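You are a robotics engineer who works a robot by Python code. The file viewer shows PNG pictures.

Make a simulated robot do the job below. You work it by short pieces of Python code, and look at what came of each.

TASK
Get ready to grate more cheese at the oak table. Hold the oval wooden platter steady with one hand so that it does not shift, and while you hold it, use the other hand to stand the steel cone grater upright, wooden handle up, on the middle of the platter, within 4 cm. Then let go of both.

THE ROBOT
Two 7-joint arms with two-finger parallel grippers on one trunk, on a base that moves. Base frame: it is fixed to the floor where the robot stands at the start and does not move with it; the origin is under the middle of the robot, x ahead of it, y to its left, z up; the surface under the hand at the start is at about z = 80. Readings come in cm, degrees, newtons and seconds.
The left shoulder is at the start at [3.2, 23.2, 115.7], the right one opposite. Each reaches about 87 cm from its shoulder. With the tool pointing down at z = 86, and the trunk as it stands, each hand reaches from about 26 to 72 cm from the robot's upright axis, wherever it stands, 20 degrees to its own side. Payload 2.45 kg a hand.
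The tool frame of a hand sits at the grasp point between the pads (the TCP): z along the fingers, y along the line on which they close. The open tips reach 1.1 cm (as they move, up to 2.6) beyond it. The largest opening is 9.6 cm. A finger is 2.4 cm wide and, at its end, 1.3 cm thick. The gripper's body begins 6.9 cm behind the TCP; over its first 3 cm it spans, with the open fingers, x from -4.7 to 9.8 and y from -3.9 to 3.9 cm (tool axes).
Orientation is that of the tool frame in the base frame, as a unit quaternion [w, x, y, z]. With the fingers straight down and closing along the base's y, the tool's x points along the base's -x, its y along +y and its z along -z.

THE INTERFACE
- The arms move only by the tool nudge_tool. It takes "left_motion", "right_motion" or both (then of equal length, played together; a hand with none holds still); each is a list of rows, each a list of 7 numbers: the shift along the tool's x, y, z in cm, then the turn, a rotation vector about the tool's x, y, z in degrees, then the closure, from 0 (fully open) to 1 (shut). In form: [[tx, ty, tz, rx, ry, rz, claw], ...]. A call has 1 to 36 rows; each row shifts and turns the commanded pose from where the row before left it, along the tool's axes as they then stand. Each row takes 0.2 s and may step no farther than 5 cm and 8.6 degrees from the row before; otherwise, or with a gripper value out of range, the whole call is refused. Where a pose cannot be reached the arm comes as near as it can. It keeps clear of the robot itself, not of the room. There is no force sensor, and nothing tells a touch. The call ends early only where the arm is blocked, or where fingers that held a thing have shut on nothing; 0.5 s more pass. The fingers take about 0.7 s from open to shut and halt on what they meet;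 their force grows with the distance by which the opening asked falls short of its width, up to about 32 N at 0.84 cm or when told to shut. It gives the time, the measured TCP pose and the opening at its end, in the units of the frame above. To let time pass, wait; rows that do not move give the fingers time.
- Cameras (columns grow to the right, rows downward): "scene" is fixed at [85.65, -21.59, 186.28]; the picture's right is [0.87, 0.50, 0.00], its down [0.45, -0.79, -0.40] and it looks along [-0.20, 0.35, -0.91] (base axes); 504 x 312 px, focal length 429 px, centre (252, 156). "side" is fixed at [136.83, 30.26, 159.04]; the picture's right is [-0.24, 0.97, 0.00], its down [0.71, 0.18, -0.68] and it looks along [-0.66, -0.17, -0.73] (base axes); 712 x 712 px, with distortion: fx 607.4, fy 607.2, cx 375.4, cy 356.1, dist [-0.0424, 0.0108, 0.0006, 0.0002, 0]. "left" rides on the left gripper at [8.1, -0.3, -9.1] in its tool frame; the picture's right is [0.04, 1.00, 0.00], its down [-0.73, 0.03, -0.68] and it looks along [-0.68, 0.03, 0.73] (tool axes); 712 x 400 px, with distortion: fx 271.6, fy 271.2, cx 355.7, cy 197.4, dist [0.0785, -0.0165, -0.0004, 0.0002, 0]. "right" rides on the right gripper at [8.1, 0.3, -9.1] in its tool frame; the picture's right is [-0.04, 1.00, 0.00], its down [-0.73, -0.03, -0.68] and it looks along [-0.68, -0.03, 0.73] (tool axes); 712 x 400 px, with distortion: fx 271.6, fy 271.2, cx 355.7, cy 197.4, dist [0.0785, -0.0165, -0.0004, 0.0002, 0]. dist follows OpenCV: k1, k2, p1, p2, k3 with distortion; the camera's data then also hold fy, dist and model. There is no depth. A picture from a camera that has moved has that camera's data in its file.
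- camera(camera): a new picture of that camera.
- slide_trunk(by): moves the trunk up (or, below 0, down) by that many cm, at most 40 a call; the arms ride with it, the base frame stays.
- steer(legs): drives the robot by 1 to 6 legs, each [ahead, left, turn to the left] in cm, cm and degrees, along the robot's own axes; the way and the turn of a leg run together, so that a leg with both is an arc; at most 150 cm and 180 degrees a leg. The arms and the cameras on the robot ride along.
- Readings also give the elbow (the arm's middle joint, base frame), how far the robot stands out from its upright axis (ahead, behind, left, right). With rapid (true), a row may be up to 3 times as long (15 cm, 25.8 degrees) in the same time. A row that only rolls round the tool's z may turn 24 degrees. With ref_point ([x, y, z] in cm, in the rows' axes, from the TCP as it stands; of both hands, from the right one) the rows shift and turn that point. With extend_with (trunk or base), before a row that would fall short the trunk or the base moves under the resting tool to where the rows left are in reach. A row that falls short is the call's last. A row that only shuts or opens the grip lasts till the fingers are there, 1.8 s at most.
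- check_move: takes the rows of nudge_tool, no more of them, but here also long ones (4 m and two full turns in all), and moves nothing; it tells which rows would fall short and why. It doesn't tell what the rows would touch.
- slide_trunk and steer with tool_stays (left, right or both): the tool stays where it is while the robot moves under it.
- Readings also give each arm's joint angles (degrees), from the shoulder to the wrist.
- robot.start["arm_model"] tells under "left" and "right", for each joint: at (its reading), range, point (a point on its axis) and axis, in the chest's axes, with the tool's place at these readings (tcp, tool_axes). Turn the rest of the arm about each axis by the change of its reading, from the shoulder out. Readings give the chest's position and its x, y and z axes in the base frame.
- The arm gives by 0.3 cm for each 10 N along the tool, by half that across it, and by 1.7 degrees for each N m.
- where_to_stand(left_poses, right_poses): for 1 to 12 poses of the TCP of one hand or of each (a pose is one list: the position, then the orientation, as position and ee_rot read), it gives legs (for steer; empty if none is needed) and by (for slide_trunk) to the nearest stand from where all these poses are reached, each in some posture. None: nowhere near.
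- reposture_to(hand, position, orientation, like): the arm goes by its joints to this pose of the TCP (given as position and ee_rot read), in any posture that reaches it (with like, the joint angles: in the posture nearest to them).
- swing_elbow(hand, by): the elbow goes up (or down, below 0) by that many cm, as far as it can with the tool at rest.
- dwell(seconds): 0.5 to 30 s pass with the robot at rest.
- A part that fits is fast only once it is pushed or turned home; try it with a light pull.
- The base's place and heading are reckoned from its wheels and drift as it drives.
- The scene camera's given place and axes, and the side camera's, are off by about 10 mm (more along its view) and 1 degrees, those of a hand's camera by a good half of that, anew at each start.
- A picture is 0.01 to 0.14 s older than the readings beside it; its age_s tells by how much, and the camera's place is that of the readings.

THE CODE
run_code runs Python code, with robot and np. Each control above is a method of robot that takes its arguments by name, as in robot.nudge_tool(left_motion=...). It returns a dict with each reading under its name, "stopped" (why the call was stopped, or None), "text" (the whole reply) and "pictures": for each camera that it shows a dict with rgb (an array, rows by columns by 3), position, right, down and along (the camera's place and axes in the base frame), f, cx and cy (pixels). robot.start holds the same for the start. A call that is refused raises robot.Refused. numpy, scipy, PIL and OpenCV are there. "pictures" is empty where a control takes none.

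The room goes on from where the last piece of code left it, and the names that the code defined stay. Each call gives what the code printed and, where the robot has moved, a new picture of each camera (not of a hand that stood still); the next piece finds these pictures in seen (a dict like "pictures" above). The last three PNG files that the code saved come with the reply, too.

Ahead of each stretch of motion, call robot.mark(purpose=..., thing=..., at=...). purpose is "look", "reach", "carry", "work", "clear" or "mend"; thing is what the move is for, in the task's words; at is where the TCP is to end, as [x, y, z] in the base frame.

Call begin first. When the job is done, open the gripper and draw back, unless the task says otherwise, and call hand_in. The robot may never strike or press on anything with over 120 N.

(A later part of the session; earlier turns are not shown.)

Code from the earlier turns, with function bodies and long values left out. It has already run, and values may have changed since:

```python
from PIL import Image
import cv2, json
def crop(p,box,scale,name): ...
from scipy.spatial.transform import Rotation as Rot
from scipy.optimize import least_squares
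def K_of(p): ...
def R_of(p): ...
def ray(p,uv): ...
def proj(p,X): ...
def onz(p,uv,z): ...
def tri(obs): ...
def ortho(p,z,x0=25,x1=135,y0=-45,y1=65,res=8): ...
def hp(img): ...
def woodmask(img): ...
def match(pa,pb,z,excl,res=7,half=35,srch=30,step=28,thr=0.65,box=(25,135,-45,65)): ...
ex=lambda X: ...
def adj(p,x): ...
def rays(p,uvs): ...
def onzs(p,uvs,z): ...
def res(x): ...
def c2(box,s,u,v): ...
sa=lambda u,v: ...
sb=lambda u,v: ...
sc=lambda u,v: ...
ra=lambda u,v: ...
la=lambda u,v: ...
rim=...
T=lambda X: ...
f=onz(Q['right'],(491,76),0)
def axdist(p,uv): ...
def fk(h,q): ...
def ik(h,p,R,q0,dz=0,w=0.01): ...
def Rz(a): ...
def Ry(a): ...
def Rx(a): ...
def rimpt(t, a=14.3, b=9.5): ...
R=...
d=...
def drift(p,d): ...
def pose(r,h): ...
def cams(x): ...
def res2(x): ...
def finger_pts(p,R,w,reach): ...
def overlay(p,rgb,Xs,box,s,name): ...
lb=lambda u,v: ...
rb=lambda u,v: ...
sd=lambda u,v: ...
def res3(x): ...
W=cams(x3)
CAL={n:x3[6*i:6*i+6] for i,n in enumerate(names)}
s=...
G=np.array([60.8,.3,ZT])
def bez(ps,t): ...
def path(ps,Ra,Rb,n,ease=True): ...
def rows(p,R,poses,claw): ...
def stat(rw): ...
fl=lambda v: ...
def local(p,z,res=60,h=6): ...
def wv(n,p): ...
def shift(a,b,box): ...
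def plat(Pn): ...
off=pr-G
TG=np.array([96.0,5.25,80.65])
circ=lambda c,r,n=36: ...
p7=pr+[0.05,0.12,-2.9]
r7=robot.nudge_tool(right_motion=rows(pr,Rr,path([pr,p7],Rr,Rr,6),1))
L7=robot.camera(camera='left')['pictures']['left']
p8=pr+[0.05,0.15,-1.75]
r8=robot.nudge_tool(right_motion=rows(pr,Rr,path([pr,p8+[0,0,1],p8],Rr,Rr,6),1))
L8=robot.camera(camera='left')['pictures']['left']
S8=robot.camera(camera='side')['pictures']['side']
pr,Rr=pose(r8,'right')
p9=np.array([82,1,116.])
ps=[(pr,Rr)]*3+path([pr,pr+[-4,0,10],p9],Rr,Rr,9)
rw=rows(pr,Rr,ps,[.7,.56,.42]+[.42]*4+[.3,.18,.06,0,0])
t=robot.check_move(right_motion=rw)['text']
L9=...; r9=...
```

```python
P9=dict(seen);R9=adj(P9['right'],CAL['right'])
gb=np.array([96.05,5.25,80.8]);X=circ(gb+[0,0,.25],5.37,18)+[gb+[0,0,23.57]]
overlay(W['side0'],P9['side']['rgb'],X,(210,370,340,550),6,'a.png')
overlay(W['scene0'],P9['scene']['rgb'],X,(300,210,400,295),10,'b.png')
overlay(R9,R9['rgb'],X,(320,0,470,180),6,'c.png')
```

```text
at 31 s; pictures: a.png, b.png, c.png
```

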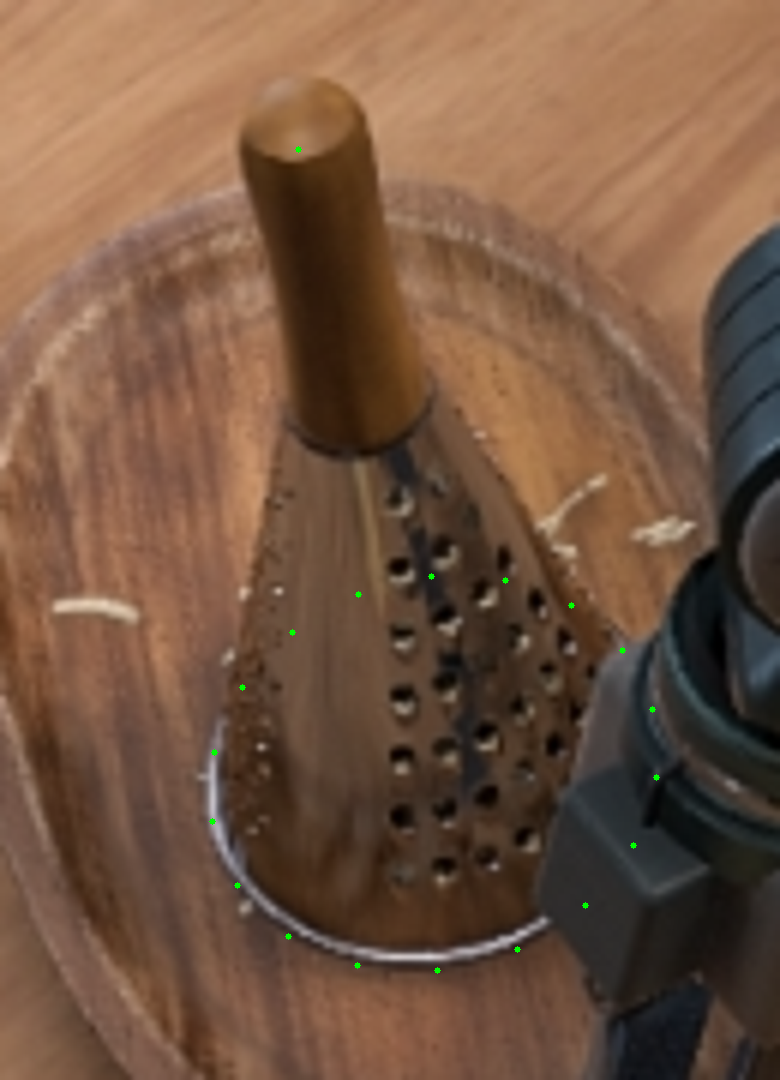

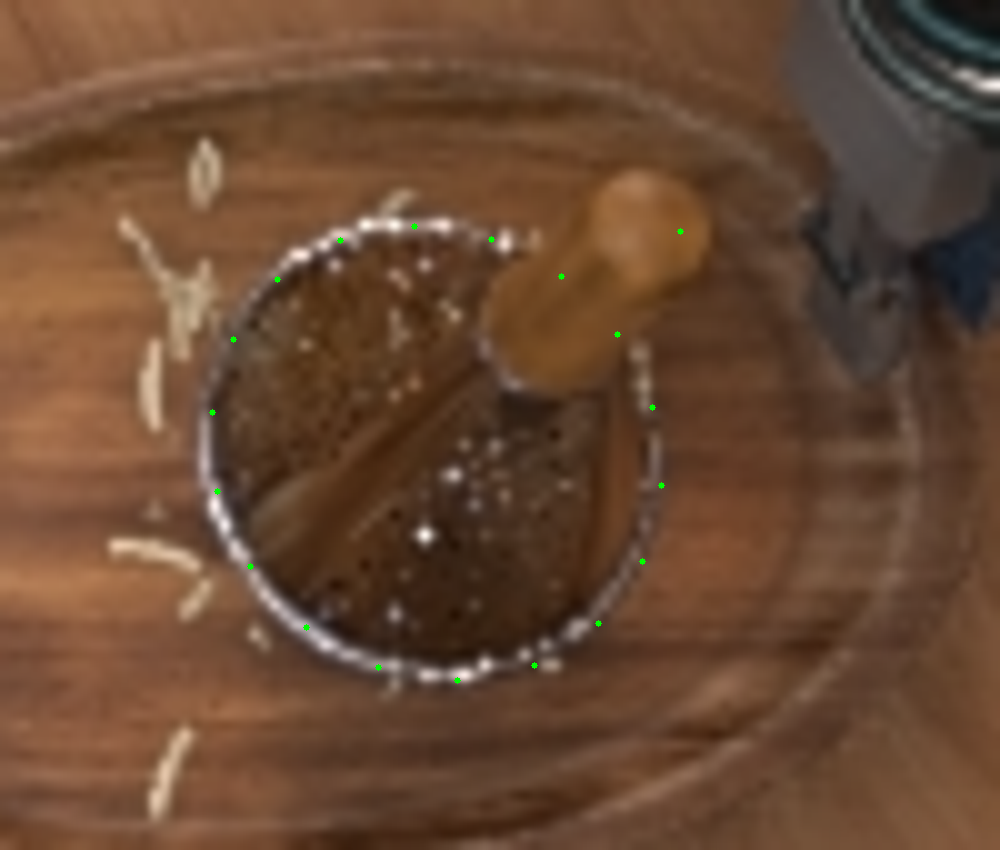

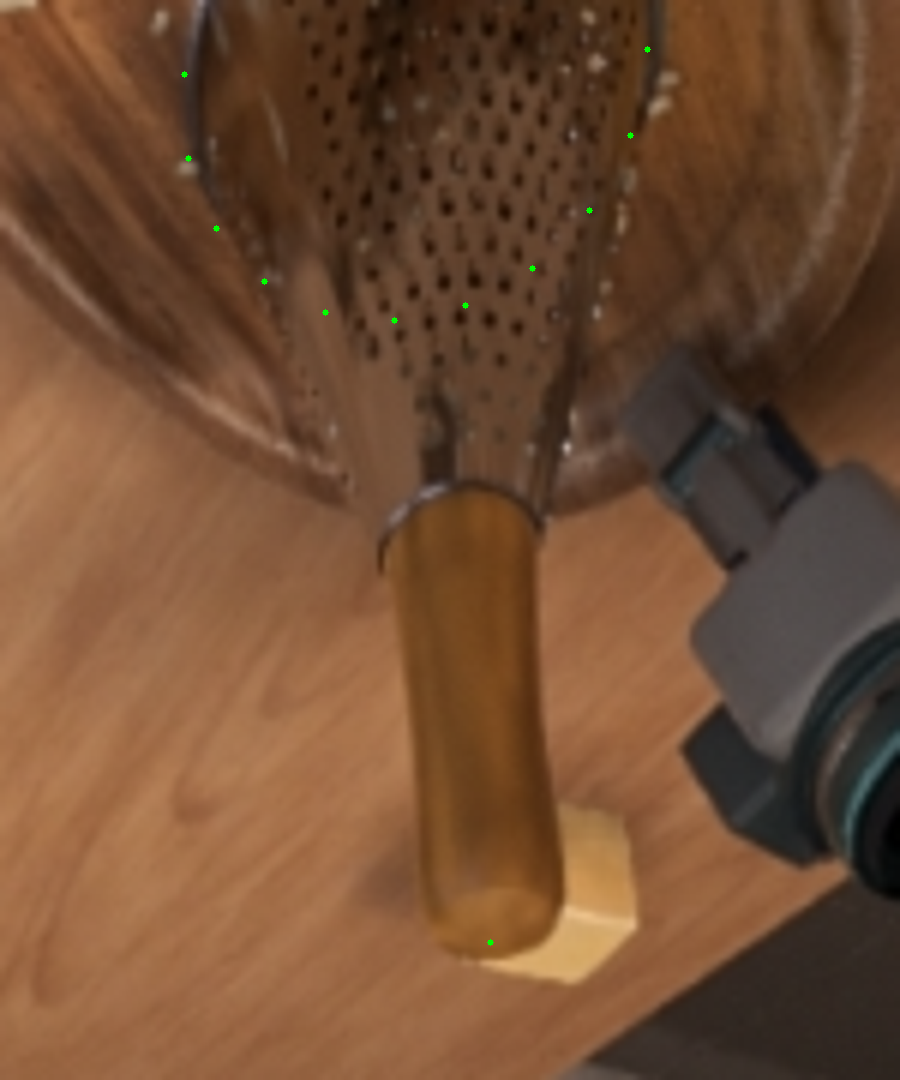

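```python
s9=lambda u,v:c2((210,370),6,u,v);c9=lambda u,v:c2((300,210),10,u,v);q9=lambda u,v:c2((320,0),6,u,v);l9=lambda u,v:c2((0,0),3,u,v)
L9a=adj(L9,CAL['left'])
def fitrim(obs,top,c0):
    def f(c):
        n=top-c[:3];n/=np.linalg.norm(n);r=[]
        for p,uvs in obs:
            v=rays(p,uvs);o=np.array(p['position']);X=o+v*(((c[:3]-o)@n)/(v@n))[:,None]
            r+=list(np.linalg.norm(X-c[:3],axis=1)-5.36)
        return r
    s=least_squares(f,c0);n=top-s.x;return s.x,np.linalg.norm(n),np.degrees(np.arccos(n[2]/np.linalg.norm(n))),np.std(s.fun)
top0=tri([(W['side0'],sb(311,138)),(W['scene0'],sc(184,105)),(W['right0'],ra(577,728))])[0]
print('start',fitrim([(W[k+'0'],v) for k,v in rim.items()],top0,G))
top=tri([(W['side0'],s9(304,120)),(W['scene0'],c9(650,226)),(R9,q9(497,920))]);print(top)
obs=[(W['side0'],[s9(*p) for p in [(216,750),(213,810),(237,875),(280,922),(340,950),(410,958),(480,947),(540,921)]]),
(W['scene0'],[c9(*p) for p in [(505,242),(440,225),(370,226),(300,256),(207,440),(217,510),(245,565),(320,637),(375,665),(460,676),(577,630),(645,530),(657,460),(640,360)]]),
(L9a,[l9(*p) for p in [(230,8),(320,58),(420,122),(520,203),(600,285),(655,360),(676,425),(662,485)]]),
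(R9,[q9(*p) for p in [(203,10),(194,80),(199,160),(655,20),(652,70)]])]
print('now',fitrim(obs,top[0],gb))
# floor height from the grain seen by two cameras
def patch(p,c,z,h=1.6,res=12):
    a=np.arange(-h,h,1/res);A,Bb=np.meshgrid(a,a);X=np.c_[c[0]+A.ravel(),c[1]+Bb.ravel(),np.full(A.size,z)]
    uv=proj(p,X).astype('f4').reshape(len(a),len(a),2);return hp(cv2.remap(p['rgb'],uv[...,0],uv[...,1],cv2.INTER_CUBIC)).ravel()
zs=np.arange(80,81.6,.04)
for c in [(88,-1),(90,-2.5),(86.5,1),(97,-1),(102.5,7)]:
    print(c,[(lambda s:(round(zs[np.argmax(s)],2),round(max(s),2)))([np.corrcoef(patch(W[a],c,z),patch(W[b],c,z))[0,1] for z in zs]) for a,b in [('left1','scene0'),('left1','side0'),('left1','right1')]])
```

```text
start (array([60.81,  0.32, 80.21]), np.float64(23.270972017897254), np.float64(0.036702421808011844), np.float64(0.06074037492275647))
(array([ 95.43,   5.16, 104.39]), [0.07, 0.13, 0.14])
now (array([95.86,  5.26, 81.34]), np.float64(23.050032770440144), np.float64(1.0921062810492963), np.float64(0.10498714710100368))
(88, -1) [(np.float64(80.68), np.float64(0.99)), (np.float64(80.72), np.float64(0.99)), (np.float64(80.72), np.float64(0.99))]
(90, -2.5) [(np.float64(80.68), np.float64(0.99)), (np.float64(80.72), np.float64(0.99)), (np.float64(80.72), np.float64(0.99))]
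(86.5, 1) [(np.float64(80.68), np.float64(0.98)), (np.float64(80.68), np.float64(0.99)), (np.float64(80.68), np.float64(0.98))]
(97, -1) [(np.float64(80.76), np.float64(0.57)), (np.float64(80.76), np.float64(0.64)), (np.float64(81.0), np.float64(0.66))]
(102.5, 7) [(np.float64(80.72), np.float64(0.29)), (np.float64(80.72), np.float64(0.3)), (np.float64(81.56), np.float64(-0.12))]
at 31 s; pictures: none, as the robot has not moved
```

```python
g8=np.array([96.07,5.3,80.89])
def cone_hit(p,uv,g):
    o,v=ray(p,uv);ts=np.arange(2,130,.01);X=o+ts[:,None]*v;h=X[:,2]-g[2]
    ins=(np.hypot(X[:,0]-g[0],X[:,1]-g[1])<5.25-h*(5.25-1.55)/14.7)&(h>0)&(h<14.7)
    return X[np.argmax(ins)] if ins.any() else None
def track(a,b,uv,h,guess):
    g=lambda im:cv2.cvtColor(im,cv2.COLOR_RGB2GRAY).astype('f4')
    x0,y0=int(round(uv[0]))-h,int(round(uv[1]))-h
    w=np.array([[1,0,x0+guess[0]],[0,1,y0+guess[1]]],'f4')
    cc,w=cv2.findTransformECC(g(a)[y0:y0+2*h+1,x0:x0+2*h+1].copy(),g(b),w,cv2.MOTION_TRANSLATION,(3,100,1e-6),None,1)
    return w[:,2]-[x0,y0],cc
s8=lambda u,v:c2((190,350),4,u,v)
ob=[]
for a,b in [((258,288),(213,272)),((378,346),(336,335)),((180,447),(130,432)),((312,497),(265,485)),((408,550),(367,538)),((470,402),(430,395)),((88,628),(25,607)),((235,668),(177,662)),((338,706),(288,700)),((536,455),(503,450)),((475,583),(442,580)),((84,118),(37,102))]:
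    d,cc=track(L8['rgb'],L9['rgb'],l9(*a),12,(np.array(b)-a)/3);X=cone_hit(L9a,l9(*a),g8)
    if X is not None and cc>.7: ob.append((L9a,X,np.array(l9(*a))+d,.6))
for a in [(349,425),(348,470),(379,461),(350,517),(384,507),(350,557),(379,549),(348,596),(348,631),(376,669),(433,650),(404,580),(426,563),(405,486),(440,490)]:
    try: d,cc=track(S8['rgb'],P9['side']['rgb'],s8(*a),4,(-.4,-2.5))
    except: continue
    X=cone_hit(W['side0'],s8(*a),g8)
    if X is not None and cc>.75: ob.append((W['side0'],X,np.array(s8(*a))+d,.2))
d,cc=track(S8['rgb'],P9['side']['rgb'],s8(286,195),7,(-1,-5));print('top',d,cc)
ob.append((W['side0'],onz(W['side0'],s8(286,195),104.4),np.array(s8(286,195))+d,.3))
def f(x):
    R=Rot.from_rotvec(np.radians(x[3:])).as_matrix()
    return np.concatenate([(proj(p,g8+x[:3]+R@(X-g8))[0]-uv)/s for p,X,uv,s in ob])
s=least_squares(f,np.zeros(6),loss='soft_l1');print(len(ob),s.x.round(3).tolist(),np.std(s.fun),np.sqrt(np.diag(np.linalg.inv(s.jac.T@s.jac))).round(3).tolist())
R=Rot.from_rotvec(np.radians(s.x[3:])).as_matrix()
print([(a,round(float(s.x[2]+(R@Rz(a)@[5.3,0,0])[2]),2)) for a in range(0,360,30)])
```

```text
Traceback (most recent call last):
  File "code26", line 16, in <module>
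    d,cc=track(L8['rgb'],L9['rgb'],l9(*a),12,(np.array(b)-a)/3);X=cone_hit(L9a,l9(*a),g8)
         ~~~~~^^^^^^^^^^^^^^^^^^^^^^^^^^^^^^^^^^^^^^^^^^^^^^^^^
  File "code26", line 11, in track
    cc,w=cv2.findTransformECC(g(a)[y0:y0+2*h+1,x0:x0+2*h+1].copy(),g(b),w,cv2.MOTION_TRANSLATION,(3,100,1e-6),None,1)
         ~~~~~~~~~~~~~~~~~~~~^^^^^^^^^^^^^^^^^^^^^^^^^^^^^^^^^^^^^^^^^^^^^^^^^^^^^^^^^^^^^^^^^^^^^^^^^^^^^^^^^^^^^^^^
cv2.error: OpenCV(4.12.0) /io/opencv/modules/video/src/ecc.cpp:589: error: (-7:Iterations do not converge) The algorithm stopped before its convergence. The correlation is going to be minimized. Images may be uncorrelated or non-overlapped in function 'findTransformECC'
at 31 s; pictures: none, as the robot has not moved
```

```python
ob=[]
for a,b in [((258,288),(213,272)),((378,346),(336,335)),((180,447),(130,432)),((312,497),(265,485)),((408,550),(367,538)),((470,402),(430,395)),((235,668),(177,662)),((338,706),(288,700)),((536,455),(503,450)),((475,583),(442,580)),((84,118),(37,102))]:
    try: d,cc=track(L8['rgb'],L9['rgb'],l9(*a),11,(np.array(b)-a)/3)
    except: continue
    X=cone_hit(L9a,l9(*a),g8)
    if X is not None and cc>.7: ob.append((L9a,X,np.array(l9(*a))+d,.6))
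print(len(ob))
for a in [(349,425),(348,470),(379,461),(350,517),(384,507),(350,557),(379,549),(348,596),(348,631),(376,669),(433,650),(404,580),(426,563),(405,486),(440,490)]:
    try: d,cc=track(S8['rgb'],P9['side']['rgb'],s8(*a),4,(-.4,-2.5))
    except: continue
    X=cone_hit(W['side0'],s8(*a),g8)
    if X is not None and cc>.75: ob.append((W['side0'],X,np.array(s8(*a))+d,.2))
d,cc=track(S8['rgb'],P9['side']['rgb'],s8(286,195),7,(-1,-5));print('top',d,cc)
ob.append((W['side0'],onz(W['side0'],s8(286,195),104.4),np.array(s8(286,195))+d,.3))
def f(x):
    R=Rot.from_rotvec(np.radians(x[3:])).as_matrix()
    return np.concatenate([(proj(p,g8+x[:3]+R@(X-g8))[0]-uv)/s for p,X,uv,s in ob])
s=least_squares(f,np.zeros(6),loss='soft_l1');print(len(ob),s.x.round(3).tolist(),np.std(s.fun),np.sqrt(np.diag(np.linalg.inv(s.jac.T@s.jac))).round(3).tolist())
R=Rot.from_rotvec(np.radians(s.x[3:])).as_matrix()
print([(a,round(float(s.x[2]+(R@Rz(a)@[5.3,0,0])[2]),2)) for a in range(0,360,30)])
```

```text
11
top [-0.15 -5.22] 0.7566819484442898
25 [-0.175, -0.131, -0.027, 0.531, -1.187, 0.857] 0.805142365184522 [0.03, 0.025, 0.011, 0.146, 0.144, 0.313]
[(0, 0.08), (30, 0.09), (60, 0.07), (90, 0.02), (120, -0.04), (150, -0.1), (180, -0.14), (210, -0.15), (240, -0.12), (270, -0.08), (300, -0.01), (330, 0.04)]
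at 31 s; pictures: none, as the robot has not moved
```

```python
pl,Rl=pose(r9,'left');p10=np.array([97,28,103.])
ps=[(pl,Rl)]*3+path([pl,pl+[0,1,11],p10],Rl,Rl,10)
rw=rows(pl,Rl,ps,[.76,.66,.56]+[.56]*4+[.44,.3,.16,0,0,0]);print(stat(rw))
t=robot.check_move(left_motion=rw)['text'];print(t)
if t.startswith('every row'):
    robot.mark(purpose='clear',thing='oval wooden platter',at=fl(p10))
    r10=robot.nudge_tool(left_motion=rw);print(r10['text'])
```

```text
(13, np.float64(3.77), np.float64(0.0))
every row is in reach
clock: 38.5
left_position: [96.9, 27.91, 102.78]
left_ee_rot: [0.14, 0.32, 0.936, -0.043]
left_width: 9.55
left_joint angles: [94.7, 56.7, -79.6, 105.1, -98.1, 88.6, -138.8]
left_elbow: [83.11, 61.62, 116.65]
right_position: [81.96, 1.07, 115.83]
right_ee_rot: [0.19, 0.001, 0.982, -0.002]
right_width: 9.61
right_joint angles: [107.7, 21.9, -76.9, 88.4, -90.4, 91.0, -143.3]
right_elbow: [48.39, -15.14, 124.67]
left joints allow a turn about the tool's z of: [30.0, -310.0]
trunk travel left (down, up): [-32.4, 24.2]
robot x, y, heading: [36.2, 31.31, -31.4]
stands out: [59.4, 29.8, 57.8, 40.4]
chest position: [37.62, 30.65, 115.61]
chest axes: [[0.853, -0.5183, -0.0617], [0.5192, 0.8547, -0.0015], [0.0535, -0.0307, 0.9981]]
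at 39 s; pictures: scene, left, side
```

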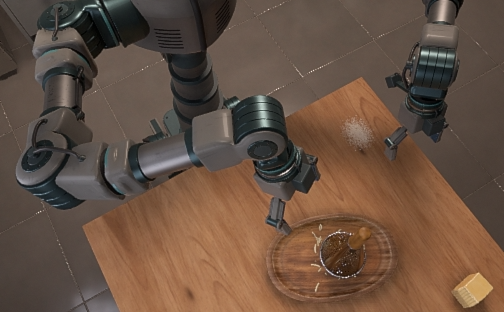

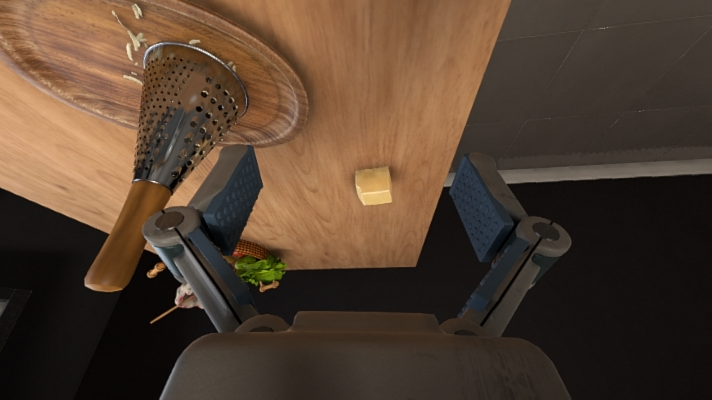

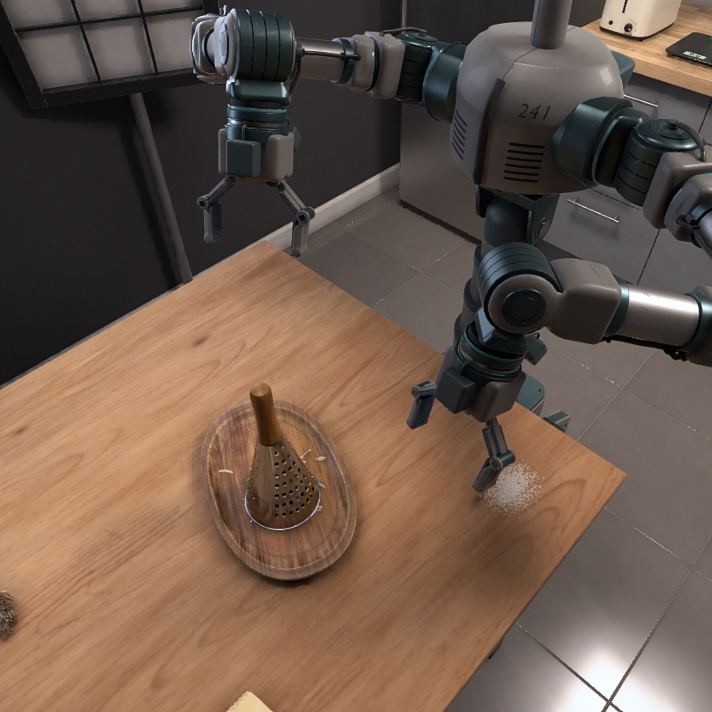

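```python
P10=dict(seen);plat(P10)
print('grater since release',shift(P9['side']['rgb'],P10['side']['rgb'],(245,380,290,530)))
Cn=np.array([93.72,3.6,80.7]);print('offset',np.linalg.norm(np.array([95.86,5.26])-Cn[:2]))
ims=[]
for n in ['scene','side']:
    im=ortho(wv(n,P10),81.1,74,114,-14,22,19).copy()
    c=(int((Cn[0]-74)*19),int((22-Cn[1])*19));cv2.circle(im,c,76,(0,255,0),1);cv2.circle(im,c,3,(0,255,0),-1)
    g=(int((95.86-74)*19),int((22-5.26)*19));cv2.circle(im,g,3,(255,0,0),-1);cv2.circle(im,g,102,(255,0,0),1);ims.append(im)
Image.fromarray(np.hstack(ims)).save('a.png');crop(P10['left'],(90,0,290,150),7,'b.png')
```

```text
side (215, 395, 310, 440) (array([-0.42, -1.2 ]), 0.57)
side (198, 440, 218, 520) (array([-0.65, -1.27]), 0.94)
side (230, 548, 295, 590) (array([-1.11, -1.83]), 0.98)
scene (262, 235, 300, 295) (array([-1.2 ,  0.24]), 0.97)
scene (330, 283, 375, 305) (array([-1.01,  0.36]), 0.92)
grater since release (array([ 0.03, -0.14]), 0.92)
offset 2.708357435790188
at 39 s; pictures: a.png, b.png
```

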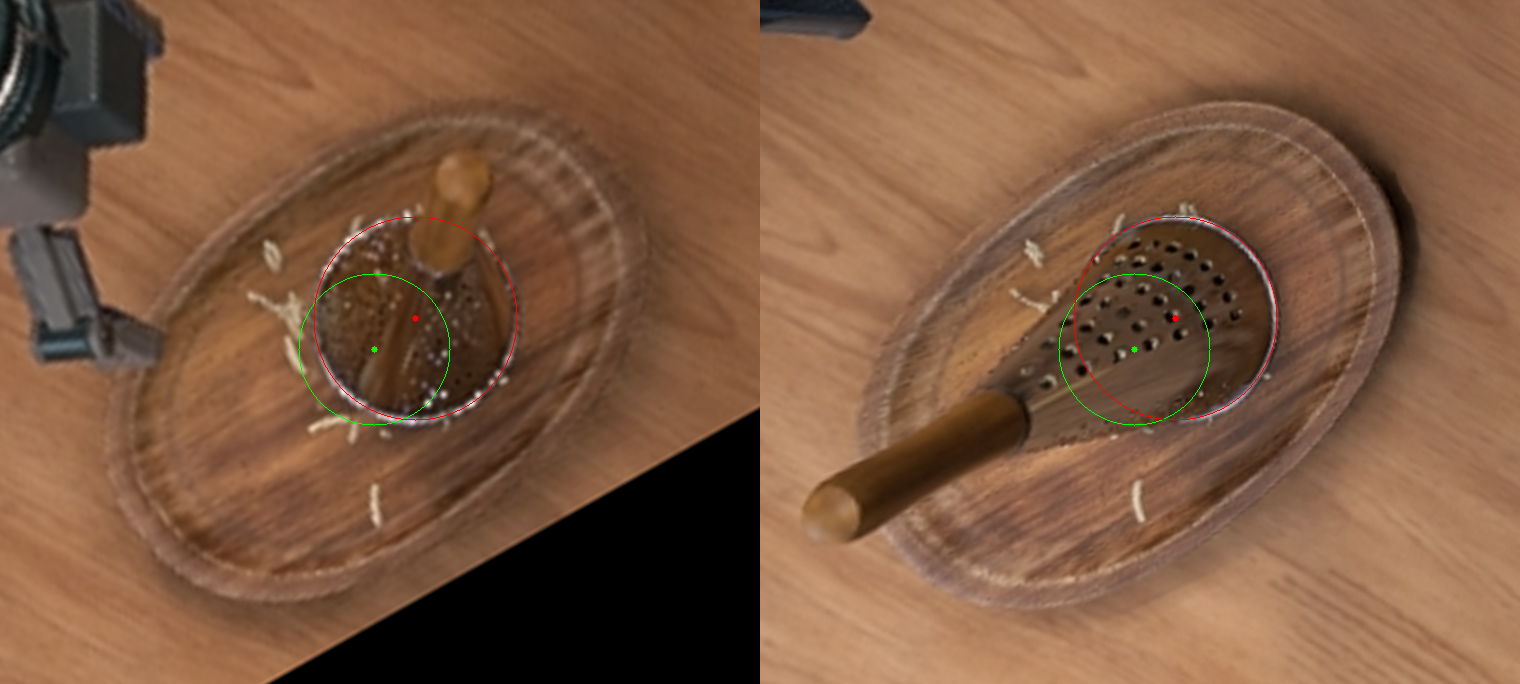

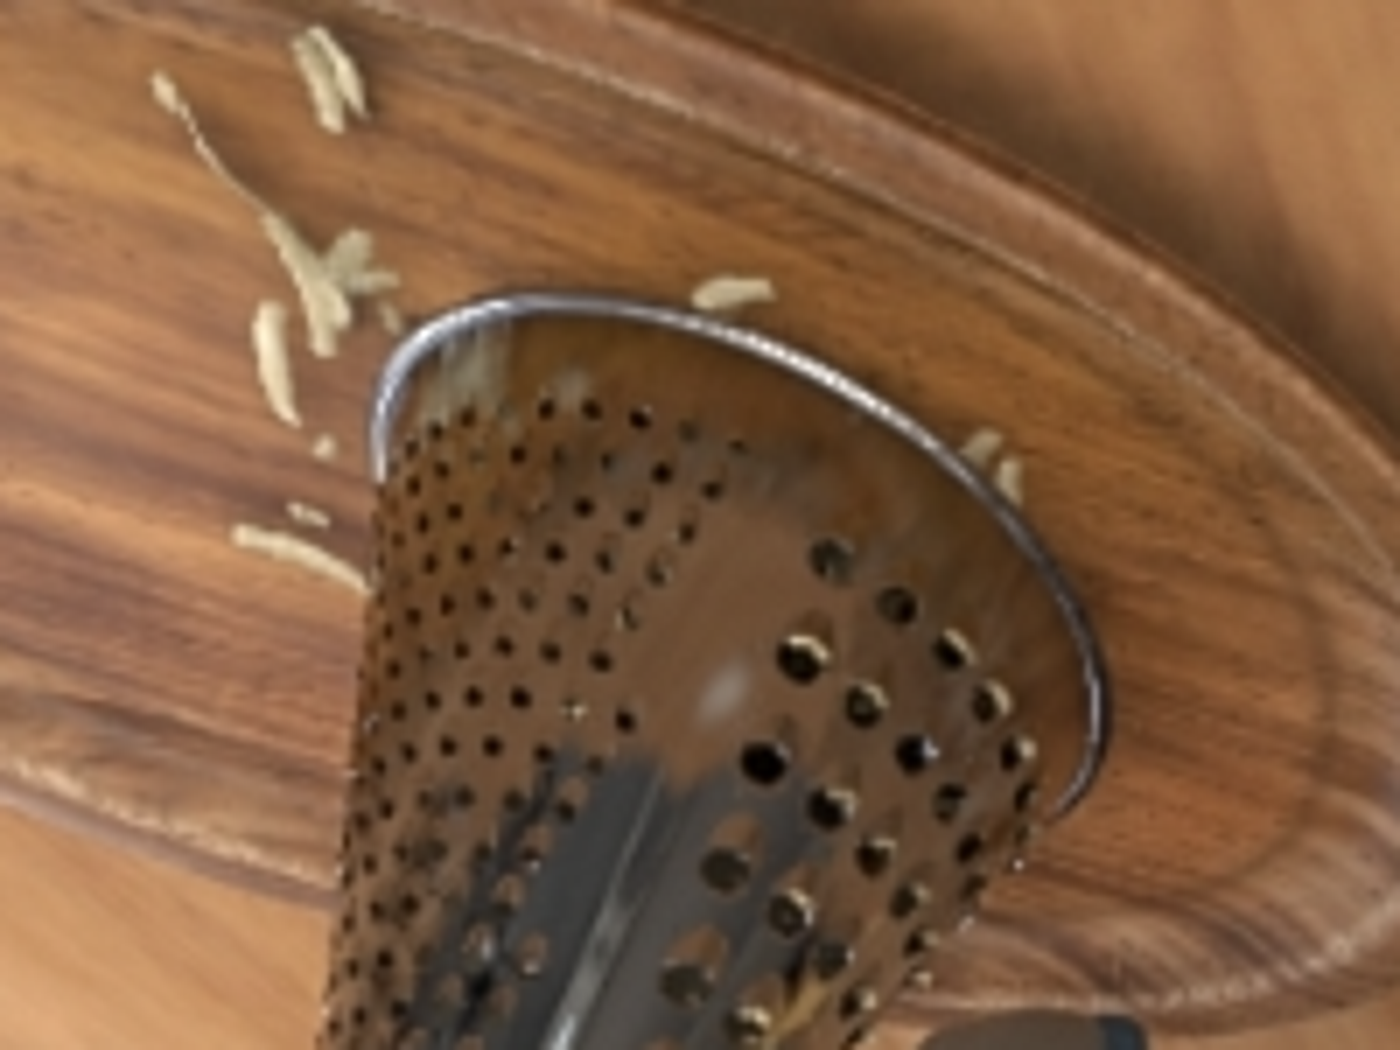

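Request:
hand_in()

```text
Handed in.
```

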